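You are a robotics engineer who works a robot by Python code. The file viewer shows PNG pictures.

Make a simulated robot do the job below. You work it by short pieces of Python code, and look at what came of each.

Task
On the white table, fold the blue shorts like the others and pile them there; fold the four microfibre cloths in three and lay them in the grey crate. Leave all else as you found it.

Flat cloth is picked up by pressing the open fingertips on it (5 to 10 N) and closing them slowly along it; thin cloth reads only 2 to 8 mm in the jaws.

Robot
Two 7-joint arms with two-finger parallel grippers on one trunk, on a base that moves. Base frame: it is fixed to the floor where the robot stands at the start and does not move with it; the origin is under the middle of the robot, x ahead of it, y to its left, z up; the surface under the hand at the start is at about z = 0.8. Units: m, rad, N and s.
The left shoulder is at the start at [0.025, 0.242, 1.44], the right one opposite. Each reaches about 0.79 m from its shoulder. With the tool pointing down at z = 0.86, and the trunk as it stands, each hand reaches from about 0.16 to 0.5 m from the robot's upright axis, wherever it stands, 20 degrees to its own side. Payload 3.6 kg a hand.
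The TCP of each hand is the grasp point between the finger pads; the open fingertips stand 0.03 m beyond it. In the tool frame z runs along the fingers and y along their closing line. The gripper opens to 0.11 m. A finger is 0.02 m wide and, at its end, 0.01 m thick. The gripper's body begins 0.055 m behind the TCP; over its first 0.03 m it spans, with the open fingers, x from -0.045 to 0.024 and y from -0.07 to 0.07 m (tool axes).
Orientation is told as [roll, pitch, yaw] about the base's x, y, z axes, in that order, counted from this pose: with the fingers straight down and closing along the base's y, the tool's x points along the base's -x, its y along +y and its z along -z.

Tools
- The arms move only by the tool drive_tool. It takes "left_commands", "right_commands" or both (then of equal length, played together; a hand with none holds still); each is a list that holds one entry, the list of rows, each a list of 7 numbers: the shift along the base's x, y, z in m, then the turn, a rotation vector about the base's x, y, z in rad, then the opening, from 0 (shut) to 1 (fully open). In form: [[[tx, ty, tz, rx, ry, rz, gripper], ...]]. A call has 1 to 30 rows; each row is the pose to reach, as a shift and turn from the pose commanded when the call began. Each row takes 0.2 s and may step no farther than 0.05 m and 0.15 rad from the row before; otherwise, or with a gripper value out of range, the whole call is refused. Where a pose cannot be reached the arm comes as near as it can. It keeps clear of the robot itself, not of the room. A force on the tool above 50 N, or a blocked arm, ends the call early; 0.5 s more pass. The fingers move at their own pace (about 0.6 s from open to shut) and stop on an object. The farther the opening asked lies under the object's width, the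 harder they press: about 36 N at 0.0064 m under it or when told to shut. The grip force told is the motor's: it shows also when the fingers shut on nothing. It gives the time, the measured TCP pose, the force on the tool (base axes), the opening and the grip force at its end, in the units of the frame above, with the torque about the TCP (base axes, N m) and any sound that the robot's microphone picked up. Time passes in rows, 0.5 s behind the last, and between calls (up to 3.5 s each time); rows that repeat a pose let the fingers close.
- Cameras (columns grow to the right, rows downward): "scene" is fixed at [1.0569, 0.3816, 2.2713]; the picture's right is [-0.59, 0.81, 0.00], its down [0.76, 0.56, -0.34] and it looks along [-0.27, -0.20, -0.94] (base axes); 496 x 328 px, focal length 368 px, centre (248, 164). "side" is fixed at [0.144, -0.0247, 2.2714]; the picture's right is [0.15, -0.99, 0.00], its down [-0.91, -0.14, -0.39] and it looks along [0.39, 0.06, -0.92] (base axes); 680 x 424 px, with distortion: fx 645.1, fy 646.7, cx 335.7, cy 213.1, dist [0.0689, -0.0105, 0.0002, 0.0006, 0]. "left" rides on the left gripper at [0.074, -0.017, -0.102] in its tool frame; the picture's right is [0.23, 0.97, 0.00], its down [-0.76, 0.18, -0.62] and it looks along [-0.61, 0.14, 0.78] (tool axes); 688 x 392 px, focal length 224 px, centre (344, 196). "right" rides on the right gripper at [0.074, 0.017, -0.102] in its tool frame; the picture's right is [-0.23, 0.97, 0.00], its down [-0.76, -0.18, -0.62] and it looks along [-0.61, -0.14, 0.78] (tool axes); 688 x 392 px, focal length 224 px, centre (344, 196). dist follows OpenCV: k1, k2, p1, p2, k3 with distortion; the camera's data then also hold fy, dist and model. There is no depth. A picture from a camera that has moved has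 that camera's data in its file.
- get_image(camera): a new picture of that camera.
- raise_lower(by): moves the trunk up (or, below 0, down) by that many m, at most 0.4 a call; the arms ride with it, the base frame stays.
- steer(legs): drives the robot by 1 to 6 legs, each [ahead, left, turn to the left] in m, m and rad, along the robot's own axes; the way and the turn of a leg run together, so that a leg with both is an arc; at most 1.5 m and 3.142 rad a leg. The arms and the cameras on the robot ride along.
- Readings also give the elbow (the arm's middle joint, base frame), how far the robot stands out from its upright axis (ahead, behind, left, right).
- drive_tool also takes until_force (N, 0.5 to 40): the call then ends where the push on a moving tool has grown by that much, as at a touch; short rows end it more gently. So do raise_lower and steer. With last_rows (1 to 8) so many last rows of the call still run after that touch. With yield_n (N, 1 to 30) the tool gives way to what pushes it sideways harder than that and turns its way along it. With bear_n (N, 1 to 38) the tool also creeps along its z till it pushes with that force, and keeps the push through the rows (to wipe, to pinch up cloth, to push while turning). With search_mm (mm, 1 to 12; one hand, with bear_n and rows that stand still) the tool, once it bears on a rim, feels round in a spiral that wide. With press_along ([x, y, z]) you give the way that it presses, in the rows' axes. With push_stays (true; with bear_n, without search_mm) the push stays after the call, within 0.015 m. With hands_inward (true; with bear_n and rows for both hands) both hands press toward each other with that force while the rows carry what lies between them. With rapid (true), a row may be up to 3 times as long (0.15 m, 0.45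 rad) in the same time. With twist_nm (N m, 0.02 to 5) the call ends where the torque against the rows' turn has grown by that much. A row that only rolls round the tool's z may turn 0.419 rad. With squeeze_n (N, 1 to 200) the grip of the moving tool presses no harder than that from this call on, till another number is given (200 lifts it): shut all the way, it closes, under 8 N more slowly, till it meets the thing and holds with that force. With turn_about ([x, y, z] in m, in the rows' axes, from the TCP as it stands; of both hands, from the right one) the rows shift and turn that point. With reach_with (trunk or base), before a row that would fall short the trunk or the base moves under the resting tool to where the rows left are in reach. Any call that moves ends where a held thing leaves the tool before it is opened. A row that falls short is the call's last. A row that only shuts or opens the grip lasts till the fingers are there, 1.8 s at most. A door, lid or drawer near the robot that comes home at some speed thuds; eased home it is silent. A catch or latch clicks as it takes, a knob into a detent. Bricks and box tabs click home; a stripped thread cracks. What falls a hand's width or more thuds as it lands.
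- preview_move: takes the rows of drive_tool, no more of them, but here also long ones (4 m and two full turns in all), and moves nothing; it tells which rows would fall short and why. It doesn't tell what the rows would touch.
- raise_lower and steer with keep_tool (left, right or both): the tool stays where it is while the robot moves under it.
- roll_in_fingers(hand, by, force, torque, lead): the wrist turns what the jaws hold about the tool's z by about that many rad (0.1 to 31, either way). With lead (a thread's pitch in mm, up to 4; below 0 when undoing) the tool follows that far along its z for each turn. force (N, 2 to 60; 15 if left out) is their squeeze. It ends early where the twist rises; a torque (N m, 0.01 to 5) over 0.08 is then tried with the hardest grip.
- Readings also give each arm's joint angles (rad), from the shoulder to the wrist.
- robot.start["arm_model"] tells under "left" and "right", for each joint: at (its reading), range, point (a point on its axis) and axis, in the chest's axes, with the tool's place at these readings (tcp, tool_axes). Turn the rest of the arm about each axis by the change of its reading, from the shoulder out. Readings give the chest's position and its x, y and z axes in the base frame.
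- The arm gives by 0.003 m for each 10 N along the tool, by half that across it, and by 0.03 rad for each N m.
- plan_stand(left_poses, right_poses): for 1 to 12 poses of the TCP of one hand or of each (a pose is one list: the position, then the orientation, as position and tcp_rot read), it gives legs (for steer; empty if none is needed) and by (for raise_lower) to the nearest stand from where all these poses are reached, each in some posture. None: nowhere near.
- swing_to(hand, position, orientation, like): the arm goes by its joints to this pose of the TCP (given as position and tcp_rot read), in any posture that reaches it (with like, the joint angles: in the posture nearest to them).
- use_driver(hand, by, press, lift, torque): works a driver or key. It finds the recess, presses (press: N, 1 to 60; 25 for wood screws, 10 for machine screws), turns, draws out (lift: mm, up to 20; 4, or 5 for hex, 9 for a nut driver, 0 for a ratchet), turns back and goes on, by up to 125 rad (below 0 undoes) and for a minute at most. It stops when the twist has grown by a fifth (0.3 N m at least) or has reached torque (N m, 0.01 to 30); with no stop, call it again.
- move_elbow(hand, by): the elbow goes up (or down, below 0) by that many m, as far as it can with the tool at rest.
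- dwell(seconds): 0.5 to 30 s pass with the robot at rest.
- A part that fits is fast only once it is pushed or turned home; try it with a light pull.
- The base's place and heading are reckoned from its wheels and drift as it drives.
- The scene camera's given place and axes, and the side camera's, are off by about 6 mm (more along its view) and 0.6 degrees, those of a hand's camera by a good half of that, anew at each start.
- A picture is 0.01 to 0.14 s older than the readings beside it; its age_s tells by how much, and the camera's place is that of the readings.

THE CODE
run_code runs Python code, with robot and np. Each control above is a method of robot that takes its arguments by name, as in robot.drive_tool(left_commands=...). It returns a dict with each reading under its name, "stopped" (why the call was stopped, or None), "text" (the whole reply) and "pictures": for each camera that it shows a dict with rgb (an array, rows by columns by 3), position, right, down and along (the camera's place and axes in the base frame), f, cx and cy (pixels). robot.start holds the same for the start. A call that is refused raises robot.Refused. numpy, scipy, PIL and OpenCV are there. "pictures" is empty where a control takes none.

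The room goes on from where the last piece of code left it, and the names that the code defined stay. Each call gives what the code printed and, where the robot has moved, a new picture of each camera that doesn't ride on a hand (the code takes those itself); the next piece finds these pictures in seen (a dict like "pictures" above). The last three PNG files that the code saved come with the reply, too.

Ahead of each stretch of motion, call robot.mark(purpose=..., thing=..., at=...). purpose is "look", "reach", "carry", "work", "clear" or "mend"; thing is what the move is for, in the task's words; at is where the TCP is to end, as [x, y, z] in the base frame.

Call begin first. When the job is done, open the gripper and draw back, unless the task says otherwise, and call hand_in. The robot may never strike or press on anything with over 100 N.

Request:
begin()

```text
The code runs in /workdir/runs/start0.
t: 0.0
left_position: [0.3457, -0.049, 1.1303]
left_tcp_rot: [0.007, -0.005, -0.004]
left_contact_force: [0.0, 0.0, 0.0]
left_wrist_torque: [0.0, 0.0, 0.0]
left_width: 0.1101
left_grasp_force: 0.1
left_joint angles: [1.204, 0.08, -1.546, 1.658, 1.826, -1.958, 2.204]
left_elbow: [0.3161, 0.2379, 1.324]
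right_position: [0.3679, -0.4335, 1.0039]
right_tcp_rot: [-0.005, 0.005, -0.002]
right_contact_force: [0.0, 0.0, 0.0]
right_wrist_torque: [0.0, 0.0, 0.0]
right_width: 0.1101
right_grasp_force: 0.1
right_joint angles: [0.426, 1.087, -0.82, 1.585, 1.531, -1.492, 0.815]
right_elbow: [0.109, -0.5078, 1.298]
trunk travel left (down, up): [-0.553, 0.21]
robot x, y, heading: [0.0006, -0.0019, 0.002]
stands out: [0.43, 0.28, 0.31, 0.58]
chest position: [0.0057, -0.0003, 1.4398]
chest axes: [[0.9999, 0.0, -0.0145], [0.0, 1.0, 0.0002], [0.0145, -0.0002, 0.9999]]
at 0 s; pictures: scene, side
```

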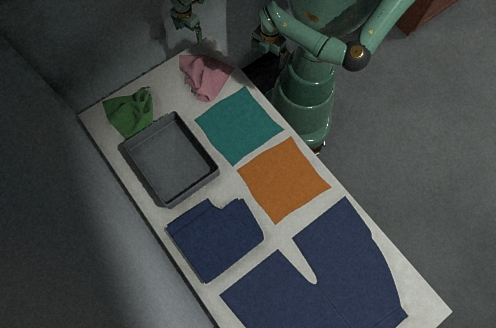

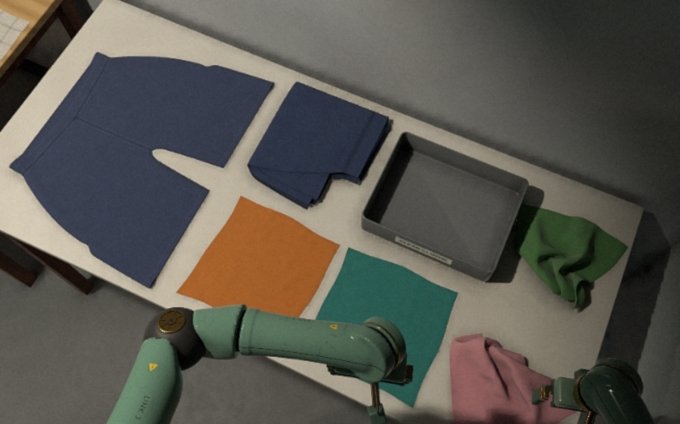

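```python
import numpy as np, cv2, json
from PIL import Image
s=robot.start
print(s.keys())
for k,v in s.items():
    if k not in('pictures','text'): print(k,v)
for c,p in s['pictures'].items():
    print(c,{k:(v if k!='rgb' else v.shape) for k,v in p.items()})
def save(a,n,sc=1):
    im=Image.fromarray(np.asarray(a).astype(np.uint8))
    if sc!=1: im=im.resize((int(im.width*sc),int(im.height*sc)),Image.LANCZOS)
    im.save(n)
save(s['pictures']['scene']['rgb'],'scene.png',3)
save(s['pictures']['side']['rgb'],'side.png',2.4)
print([m for m in dir(robot) if not m.startswith('_')])
```

```text
dict_keys(['stopped', 'text', 't', 'left_position', 'left_tcp_rot', 'left_contact_force', 'left_wrist_torque', 'left_width', 'left_grasp_force', 'left_joint angles', 'left_elbow', 'right_position', 'right_tcp_rot', 'right_contact_force', 'right_wrist_torque', 'right_width', 'right_grasp_force', 'right_joint angles', 'right_elbow', 'trunk travel left (down, up)', 'robot x, y, heading', 'stands out', 'chest position', 'chest axes', 'pictures', 'arm_model'])
stopped None
t 0.0
left_position [0.3457, -0.049, 1.1303]
left_tcp_rot [0.007, -0.005, -0.004]
left_contact_force [0.0, 0.0, 0.0]
left_wrist_torque [0.0, 0.0, 0.0]
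left_width 0.1101
left_grasp_force 0.1
left_joint angles [1.204, 0.08, -1.546, 1.658, 1.826, -1.958, 2.204]
left_elbow [0.3161, 0.2379, 1.324]
right_position [0.3679, -0.4335, 1.0039]
right_tcp_rot [-0.005, 0.005, -0.002]
right_contact_force [0.0, 0.0, 0.0]
right_wrist_torque [0.0, 0.0, 0.0]
right_width 0.1101
right_grasp_force 0.1
right_joint angles [0.426, 1.087, -0.82, 1.585, 1.531, -1.492, 0.815]
right_elbow [0.109, -0.5078, 1.298]
trunk travel left (down, up) [-0.553, 0.21]
robot x, y, heading [0.0006, -0.0019, 0.002]
stands out [0.43, 0.28, 0.31, 0.58]
chest position [0.0057, -0.0003, 1.4398]
chest axes [[0.9999, 0.0, -0.0145], [0.0, 1.0, 0.0002], [0.0145, -0.0002, 0.9999]]
arm_model {'left': {'at': [1.20428, 0.08081, -1.54584, 1.65789, 1.82649, -1.95791, 2.20365], 'range': [[-1.15192, 2.96706], [-0.40143, 2.56563], [-2.56563, 2.56563], [0.03491, 2.51327], [-2.86234, 2.86234], [-2.86234, 2.86234], [-3.00197, 3.00197]], 'point': [[0.0195, 0.174, 0.0002], [0.0195, 0.242, 0.0002], [0.1066, 0.2496, -0.0332], [0.3123, 0.2381, -0.1113], [0.3398, 0.1458, -0.1194], [0.3404, -0.05, -0.1143], [0.3415, -0.0496, -0.1693]], 'axis': [[0.0, -1.0, 0.0002], [0.3581, 0.0002, 0.9337], [-0.9306, -0.0806, 0.357], [-0.3561, -0.025, -0.9341], [-0.003, 0.9997, -0.0256], [-0.7064, 0.5108, 0.49], [-0.0198, -0.0073, 0.9998]], 'slides': [False, False, False, False, False, False, False], 'tcp': [0.3442, -0.0486, -0.3043], 'tool_axes': [[-0.9998, 0.0033, -0.0198], [0.0031, 1.0, 0.0074], [0.0198, 0.0073, -0.9998]]}, 'right': {'at': [0.42516, 1.08804, -0.82013, 1.58476, 1.531, -1.49191, 0.81507], 'range': [[-1.15192, 2.96706], [-0.40143, 2.56563], [-2.56563, 2.56563], [0.03491, 2.51327], [-2.86234, 2.86234], [-2.86234, 2.86234], [-3.00197, 3.00197]], 'point': [[0.0195, -0.1734, 0.0003], [0.0195,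 -0.2414, 0.0003], [0.0374, -0.3243, -0.0393], [0.1052, -0.5079, -0.1405], [0.1928, -0.5012, -0.1809], [0.3663, -0.4323, -0.2401], [0.3668, -0.4325, -0.2951]], 'axis': [[0.0, -1.0, 0.0002], [-0.9108, -0.0001, -0.4128], [0.1916, -0.8858, -0.4226], [0.4166, -0.3165, 0.8522], [0.8859, 0.3517, -0.3024], [0.634, -0.5973, -0.4912], [0.0096, -0.0048, -0.9999]], 'slides': [False, False, False, False, False, False, False], 'tcp': [0.3681, -0.4332, -0.4301], 'tool_axes': [[-1.0, 0.0016, -0.0096], [0.0017, 1.0, -0.0048], [0.0096, -0.0048, -0.9999]]}}
scene {'position': array([1.0569, 0.3816, 2.2713]), 'right': array([-0.5928,  0.8053,  0.    ]), 'down': array([ 0.7585,  0.5584, -0.3359]), 'along': array([-0.2705, -0.1992, -0.9419]), 'f': 368.4, 'cx': 248.0, 'cy': 164.0, 'age_s': 0.035, 'rgb': (328, 496, 3)}
right {'position': array([ 0.2943, -0.4158,  1.1063]), 'right': array([ 0.2288,  0.9735, -0.0061]), 'down': array([ 0.7644, -0.1758,  0.6203]), 'along': array([ 0.6028, -0.1465, -0.7843]), 'f': 223.9, 'cx': 344.0, 'cy': 196.0, 'age_s': 0.031, 'rgb': (392, 688, 3)}
left {'position': array([ 0.2715, -0.0664,  1.2312]), 'right': array([-0.2239,  0.9747,  0.0059]), 'down': array([0.7592, 0.1706, 0.6282]), 'along': array([ 0.6112,  0.145 , -0.7781]), 'f': 223.9, 'cx': 344.0, 'cy': 196.0, 'age_s': 0.034, 'rgb': (392, 688, 3)}
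side {'position': array([ 0.144 , -0.0247,  2.2714]), 'right': array([ 0.1516, -0.9884,  0.    ]), 'down': array([-0.9093, -0.1395, -0.3921]), 'along': array([ 0.3875,  0.0594, -0.9199]), 'f': 645.1, 'cx': 335.7, 'cy': 213.1, 'fy': 646.7, 'dist': array([ 0.0689, -0.0105,  0.0002,  0.0006,  0.    ]), 'model': 'radial', 'age_s': 0.03, 'rgb': (424, 680, 3)}
['Refused', 'start']
at 0 s; pictures: scene.png, side.png
```

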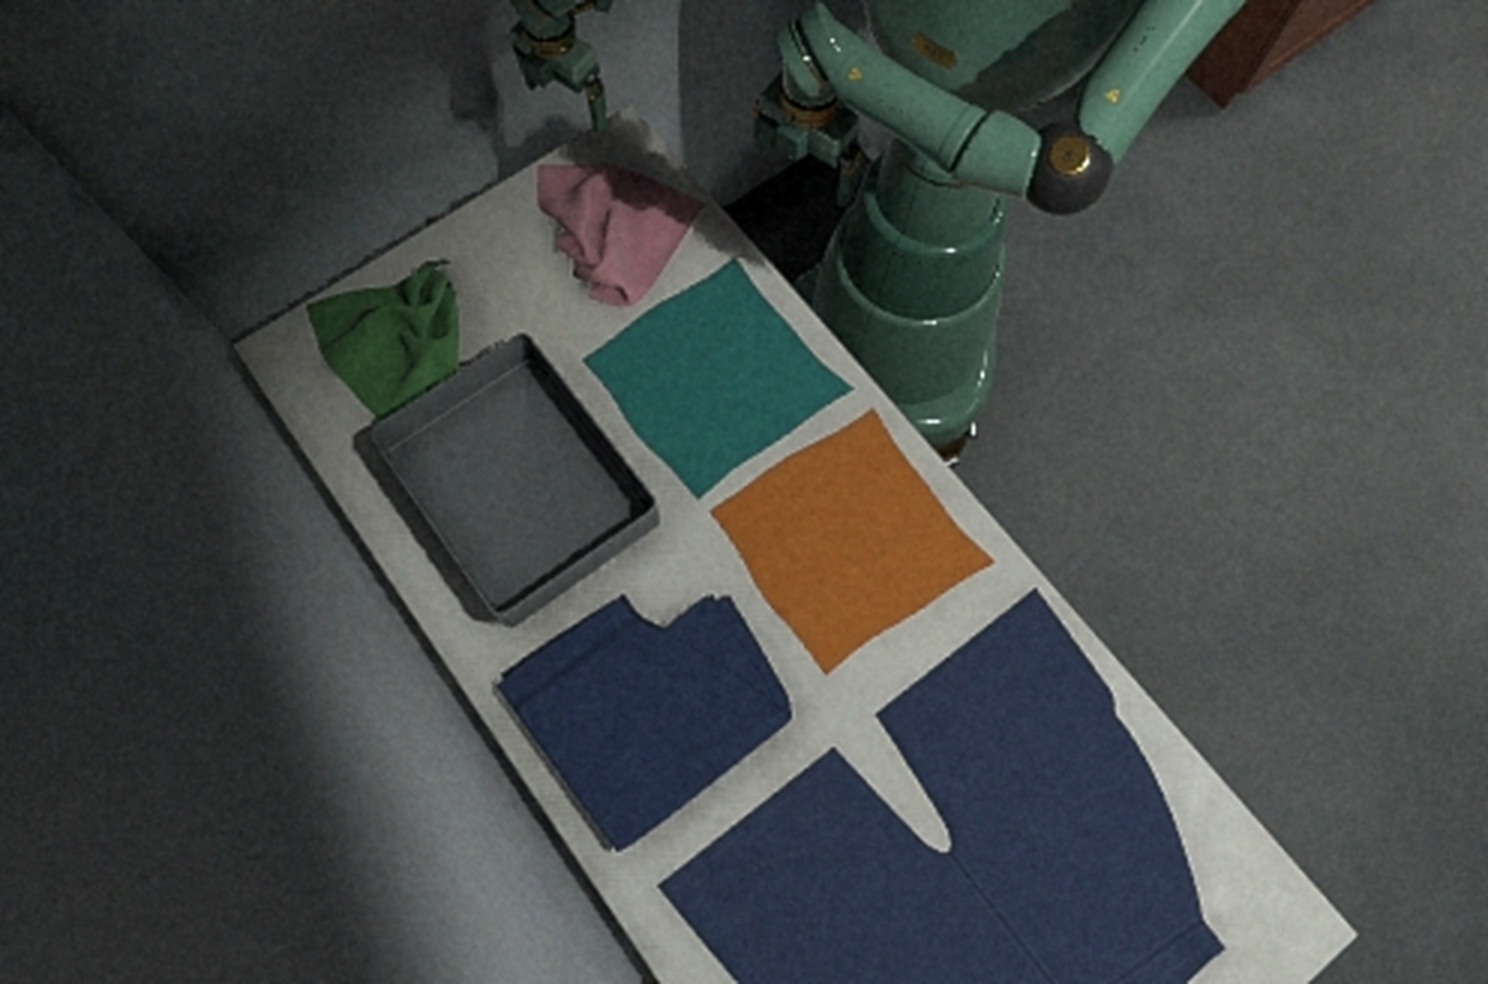

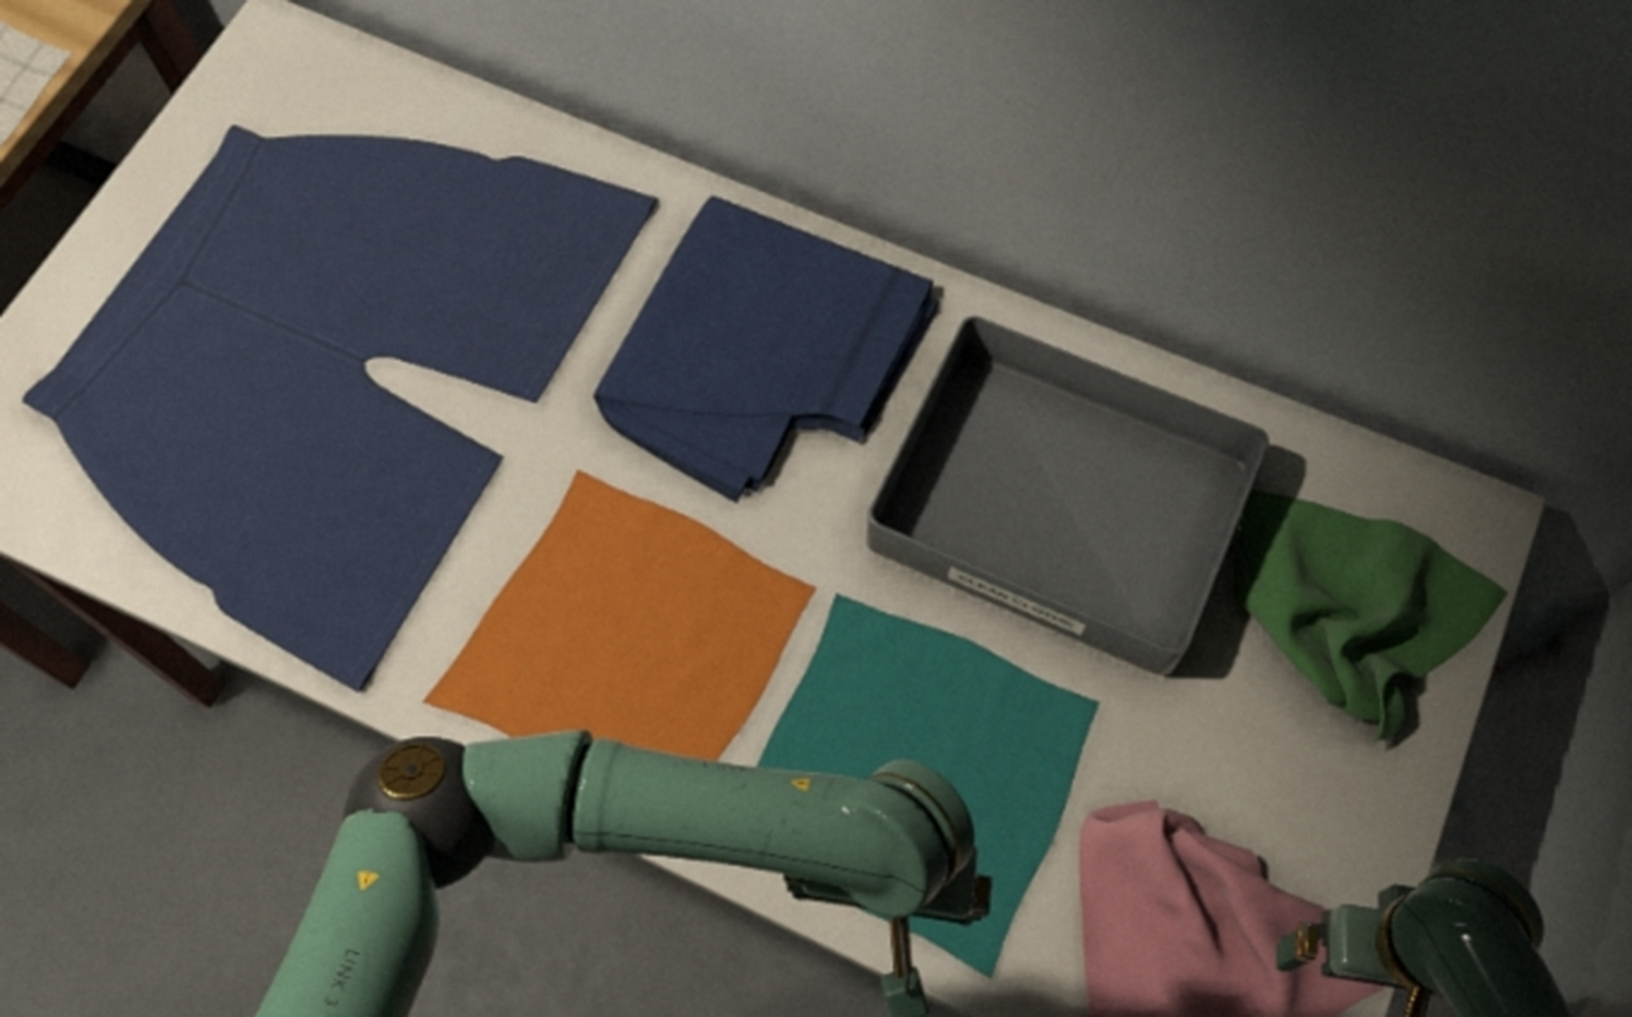

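```python
def proj(p,P):
    P=np.asarray(P,float); d=P-p['position']
    z=d@p['along']; x=(d@p['right'])/z; y=(d@p['down'])/z
    if 'dist' in p and p['dist'] is not None:
        k1,k2,p1,p2,k3=p['dist']; r2=x*x+y*y; m=1+k1*r2+k2*r2**2+k3*r2**3
        x,y=x*m+2*p1*x*y+p2*(r2+2*x*x), y*m+p1*(r2+2*y*y)+2*p2*x*y
    u=p['cx']+p['f']*x; v=p['cy']+p.get('fy',p['f'])*y
    return np.stack([np.where(z>0.01,u,-1e4),np.where(z>0.01,v,-1e4)],-1)
def ray(p,u,v):
    x=(u-p['cx'])/p['f']; y=(v-p['cy'])/p.get('fy',p['f'])
    if 'dist' in p and p['dist'] is not None:
        x,y=cv2.undistortPoints(np.array([[[x,y]]],float),np.eye(3),np.array(p['dist']))[0,0]
    d=p['along']+x*p['right']+y*p['down']; return d/np.linalg.norm(d)
def onz(p,u,v,z=0.8):
    d=ray(p,u,v); return p['position']+d*(z-p['position'][2])/d[2]
def tri(ps):
    A=np.zeros((3,3));b=np.zeros(3)
    for p,u,v in ps:
        d=ray(p,u,v);M=np.eye(3)-np.outer(d,d);A+=M;b+=M@p['position']
    X=np.linalg.solve(A,b)
    return X,[np.round(proj(p,X)-[u,v],1) for p,u,v in ps]
def ortho(p,xr=(0.1,1.4),yr=(-0.8,1.2),z=0.8,res=0.00125,grid=0.1,gain=1.0):
    xs=np.arange(xr[1],xr[0],-res); ys=np.arange(yr[1],yr[0],-res)
    X,Y=np.meshgrid(xs,ys,indexing='ij')
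    uv=proj(p,np.stack([X,Y,np.full_like(X,z)],-1)).astype(np.float32)
    im=cv2.remap(np.ascontiguousarray(p['rgb']),uv[...,0]-0.5,uv[...,1]-0.5,cv2.INTER_CUBIC)
    im=np.clip(im*gain,0,255).astype(np.uint8)
    if grid:
        ov=im.copy()
        for x in np.arange(np.ceil(xr[0]/grid)*grid,xr[1],grid):
            r=int(round((xr[1]-x)/res)); cv2.line(ov,(0,r),(im.shape[1],r),(255,255,0),1); cv2.putText(im,'%.2f'%x,(2,r-2),0,0.45,(255,255,0),1);cv2.putText(ov,'%.2f'%x,(2,r-2),0,0.45,(255,255,0),1)
        for y in np.arange(np.ceil(yr[0]/grid)*grid,yr[1],grid):
            c=int(round((yr[1]-y)/res)); cv2.line(ov,(c,0),(c,im.shape[0]),(255,255,0),1); cv2.putText(im,'%.2f'%y,(c+2,12),0,0.45,(255,255,0),1);cv2.putText(ov,'%.2f'%y,(c+2,12),0,0.45,(255,255,0),1)
        im=cv2.addWeighted(im,0.7,ov,0.3,0)
    return im
P0=s['pictures']
save(ortho(P0['side'],gain=1.3),'o_side.png'); save(ortho(P0['scene'],gain=1.3),'o_scene.png')
save(np.vstack([P0['left']['rgb'],P0['right']['rgb']]),'hands.png',2)
for a,b in [((874,409),(426,702)),((711,512),(815,589)),((827,673),(578,471)),((994,562),(426,702)),((698,497),(836,595)),((584,358),(1098,703)),((736,259),(992,976)),((1036,588),(364,690)),((877,714),(502,457)),((834,747),(538,402)),((659,886),(657,199)),((1224,947),(24,401)),((232,345),(1542,497)),((308,305),(1506,593))]:
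    print(a,tri([(P0['scene'],a[0]/3,a[1]/3),(P0['side'],b[0]/2.4,b[1]/2.4)]))
```

```text
(874, 409) (array([0.48551041, 0.25673878, 1.0671841 ]), [array([23.5, -0. ]), array([ 41.7, -16.3])])
(711, 512) (array([0.68394856, 0.04874785, 0.79204634]), [array([-0.1, -0. ]), array([-0.1,  0.1])])
(827, 673) (array([0.77451022, 0.31220898, 0.79705588]), [array([0.1, 0. ]), array([ 0.2, -0. ])])
(994, 562) (array([0.50967137, 0.40925613, 0.79236896]), [array([-0.2, -0. ]), array([-0.2,  0.1])])
(698, 497) (array([0.67846227, 0.0245328 , 0.80102595]), [array([0.4, 0.1]), array([ 0.7, -0.2])])
(584, 358) (array([ 0.60582427, -0.24307047,  0.80235598]), [array([0.1, 0. ]), array([ 0.2, -0. ])])
(736, 259) (array([ 0.33609891, -0.16590733,  0.7969384 ]), [array([-0.3, -0.1]), array([-0.5,  0.2])])
(1036, 588) (array([0.51029969, 0.47288323, 0.79793133]), [array([-0.8, -0.1]), array([-1.4,  0.3])])
(877, 714) (array([0.77953009, 0.39586347, 0.79323993]), [array([-0.1, -0. ]), array([-0.1,  0. ])])
(834, 747) (array([0.84871548, 0.37372175, 0.79213875]), [array([-0.3, -0.1]), array([-0.4,  0.1])])
(659, 886) (array([1.1202363 , 0.2952041 , 0.79295668]), [array([-0., -0.]), array([0., 0.])])
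(1224, 947) (array([0.76337779, 0.89926056, 0.8006761 ]), [array([-0.1, -0. ]), array([-0.1,  0. ])])
(232, 345) (array([ 0.89689945, -0.6751935 ,  0.79850746]), [array([0.9, 0.3]), array([ 1.7, -0.6])])
(308, 305) (array([ 0.78260254, -0.63327017,  0.80085822]), [array([0.2, 0.1]), array([ 0.3, -0.1])])
at 0 s; pictures: o_side.png, o_scene.png, hands.png
```

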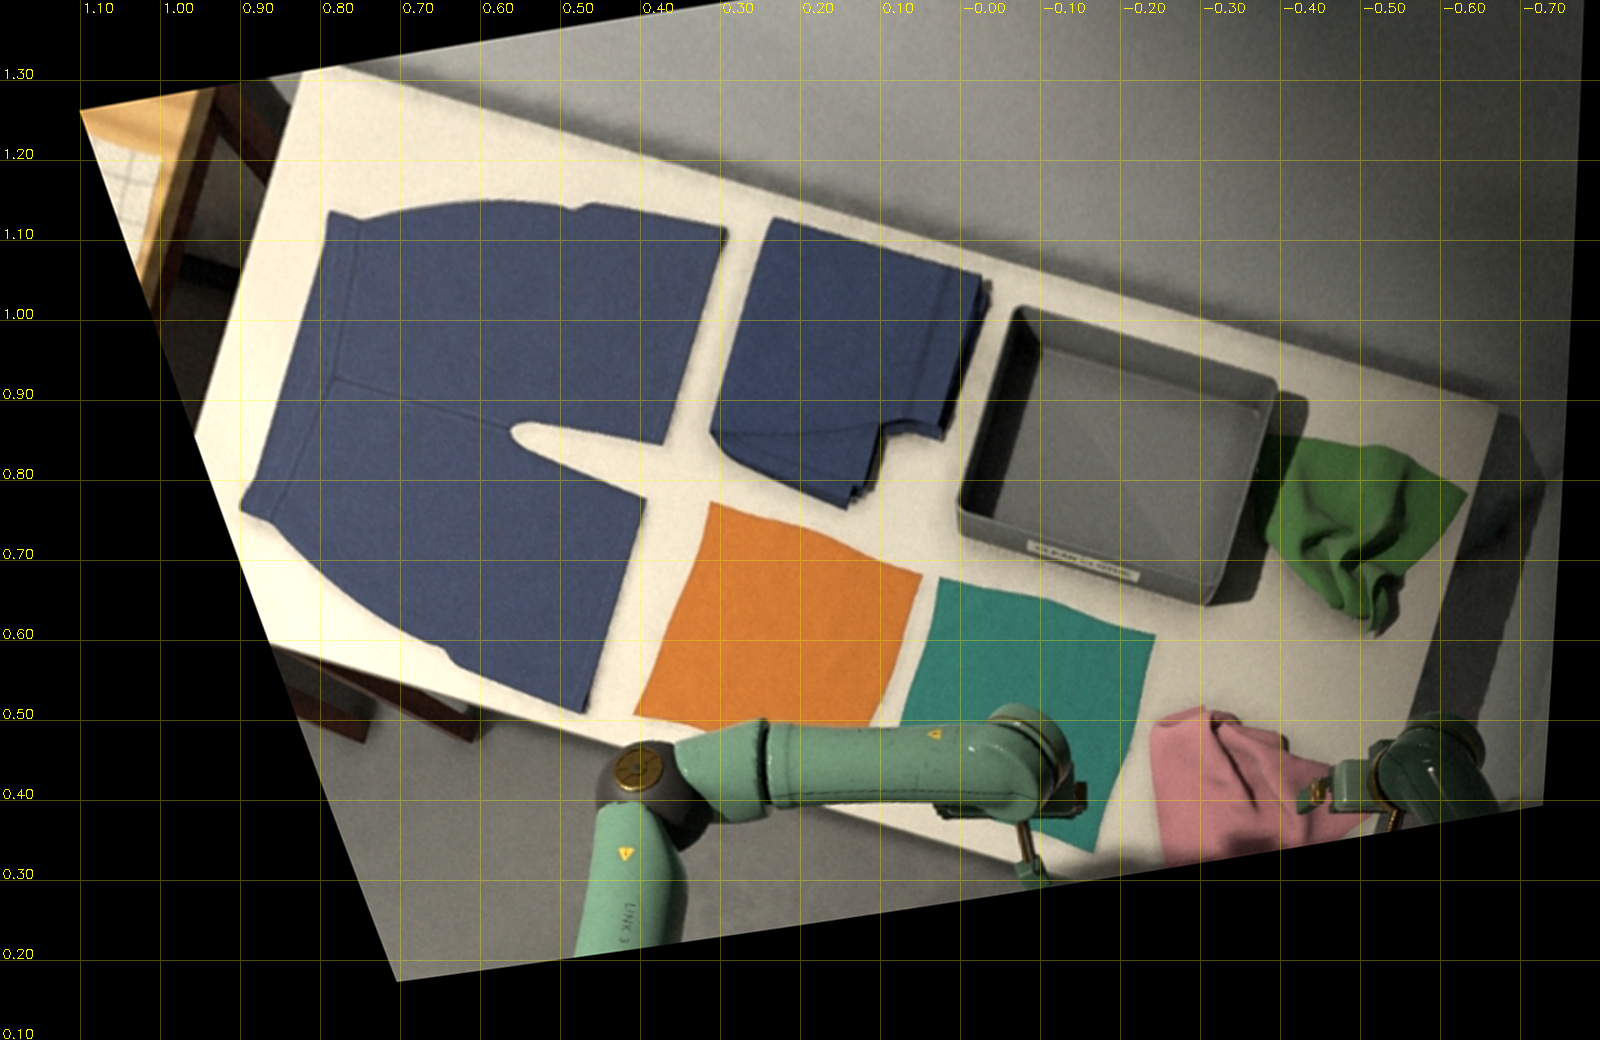

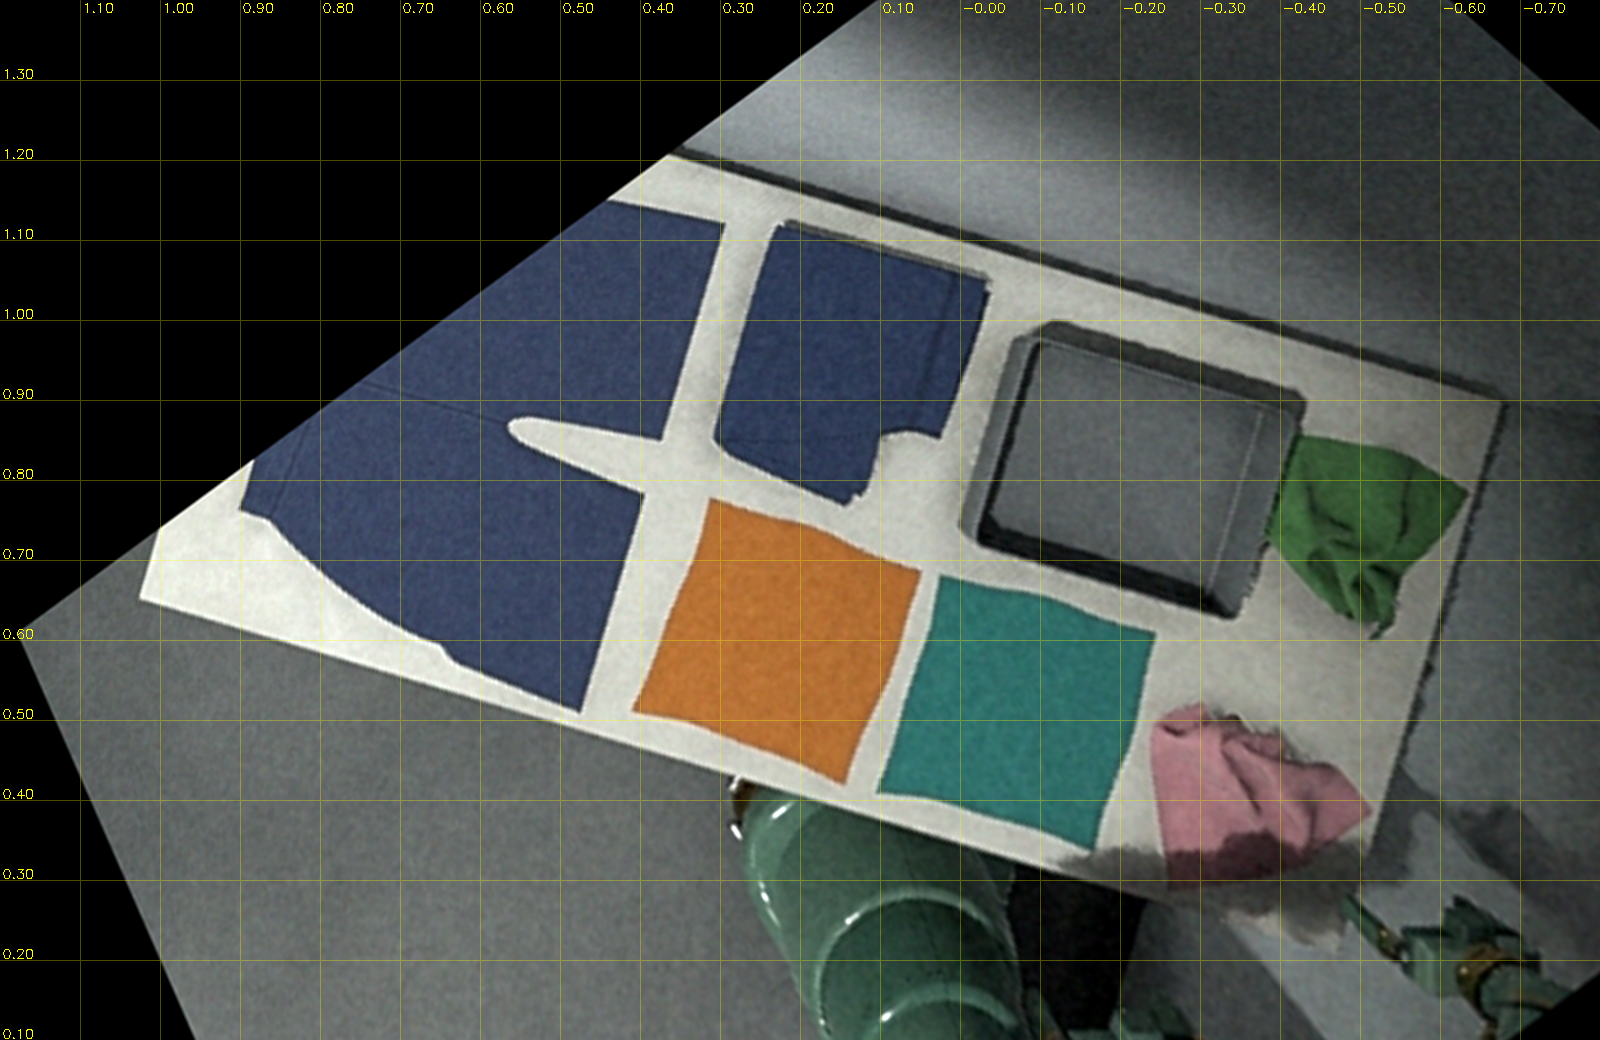

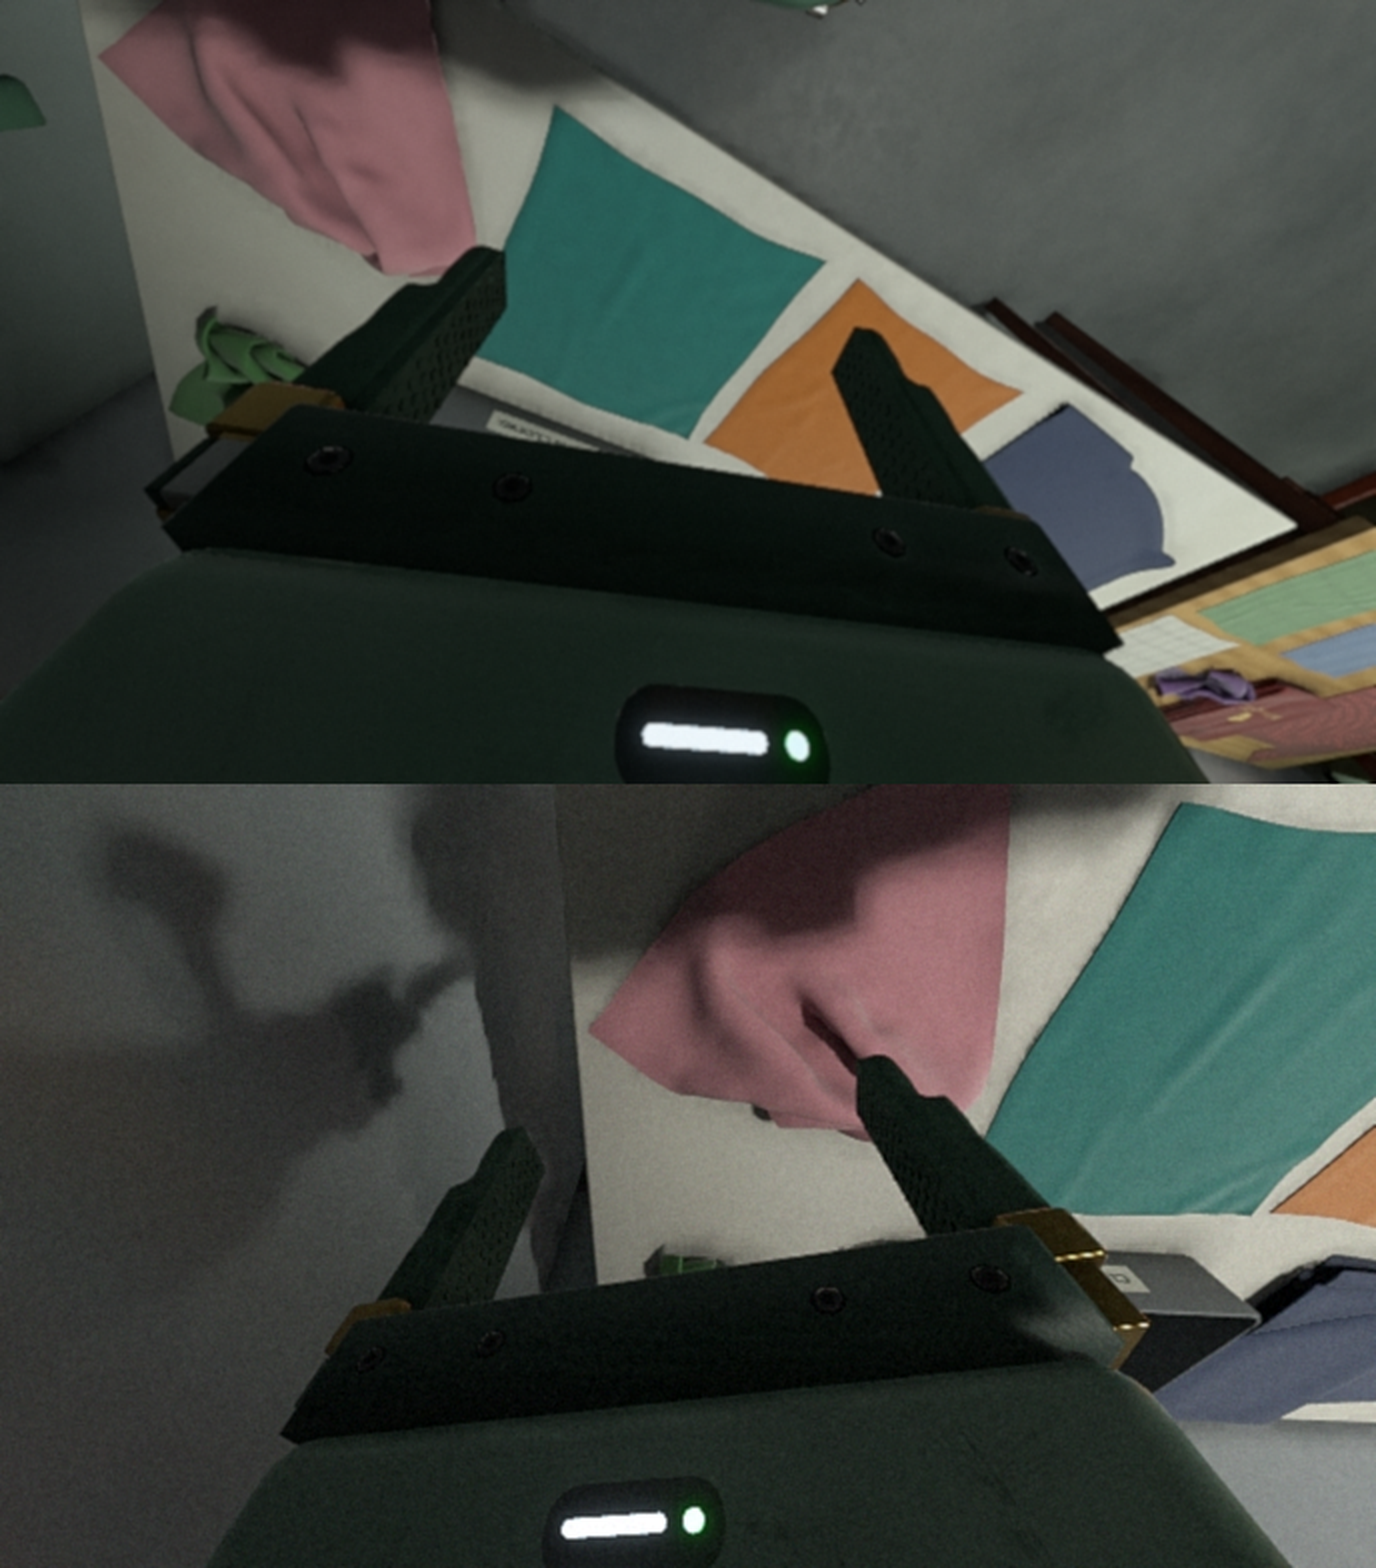

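```python
TH=np.radians(-15.6)
U=np.array([np.cos(TH),np.sin(TH),0]);V=np.array([-np.sin(TH),np.cos(TH),0]);Z=np.array([0,0,1.])
RT=np.stack([U,V,Z],1)
def T2B(p): return RT@np.asarray(p,float)
def B2T(p): return RT.T@np.asarray(p,float)
ZT=0.797
def orthoT(p,ur=(0.25,1.1),vr=(-0.5,1.25),z=None,res=0.00125,grid=0.1,gain=1.0,gamma=1.0):
    z=ZT if z is None else z
    xs=np.arange(ur[1],ur[0],-res); ys=np.arange(vr[1],vr[0],-res)
    X,Y=np.meshgrid(xs,ys,indexing='ij')
    P=np.stack([X,Y,np.full_like(X,z)],-1)@RT.T
    uv=proj(p,P).astype(np.float32)
    im=cv2.remap(np.ascontiguousarray(p['rgb']),uv[...,0]-0.5,uv[...,1]-0.5,cv2.INTER_CUBIC)
    im=np.clip(255*(im*gain/255.)**gamma,0,255).astype(np.uint8)
    if grid:
        ov=im.copy()
        for x in np.arange(np.ceil(ur[0]/grid)*grid,ur[1],grid):
            r=int(round((ur[1]-x)/res)); cv2.line(ov,(0,r),(im.shape[1],r),(255,255,0),1)
            for q in(im,ov): cv2.putText(q,'%.2f'%x,(2,r-2),0,0.45,(255,40,40),1)
        for y in np.arange(np.ceil(vr[0]/grid)*grid,vr[1],grid):
            c=int(round((vr[1]-y)/res)); cv2.line(ov,(c,0),(c,im.shape[0]),(255,255,0),1)
            for q in(im,ov): cv2.putText(q,'%.2f'%y,(c+2,12),0,0.45,(255,40,40),1)
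        im=cv2.addWeighted(im,0.75,ov,0.25,0)
    return im
save(np.vstack([orthoT(P0['side'],gain=1.2),orthoT(P0['scene'],gain=1.2)]),'oT.png')
save(np.hstack([orthoT(P0[c],(0.63,1.08),(0.2,0.6),z=0.815,res=0.0005,grid=0.05,gain=2.2) for c in('side','scene')]),'pile.png')
a=P0['side']['rgb'][70:220,235:410]; b=P0['right']['rgb'][220:330,560:688]
save(np.hstack([cv2.resize(np.clip(a*2.5,0,255).astype(np.uint8),(875,750),interpolation=cv2.INTER_CUBIC),cv2.resize(np.clip(b*2.0,0,255).astype(np.uint8),(873,750),interpolation=cv2.INTER_CUBIC)]),'pile2.png')
for u in (0.5,0.6,0.7,0.8,0.9,1.0):
    r=robot.plan_stand(left_poses=[list(T2B([u,0.24,0.83]))+[0,0,TH]],right_poses=[list(T2B([u,-0.1,0.83]))+[0,0,TH]])
    print(u,r['text'])
r=robot.preview_move(left_commands=[[[0.4,0.3,-0.3,0,0,0,1]]]);print(r)
```

```text
0.5 legs: []
by: -0.4
0.6 legs: [[0.075, 0.0, 0.0]]
by: -0.4
0.7 legs: [[0.225, 0.0, 0.0]]
by: -0.3
0.8 legs: [[0.3, 0.075, 0.0], [0.0, 0.0, -0.262]]
by: -0.3
0.9 legs: None
by: None
1.0 legs: None
by: None
{'stopped': None, 'text': 'left hand would fall short: row 1 (row 1: the arm is stretched; short by 0.29 m and 0.0 rad; the last pose is in reach with the trunk moved by -0.55 m; with reach_with the robot looks for a place from which the rows are in reach)', 'left hand would fall short': 'row 1 (row 1: the arm is stretched; short by 0.29 m and 0.0 rad; the last pose is in reach with the trunk moved by -0.55 m; with reach_with the robot looks for a place from which the rows are in reach)', 'pictures': {}}
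at 0 s; pictures: scene, side, oT.png, pile.png, pile2.png
```

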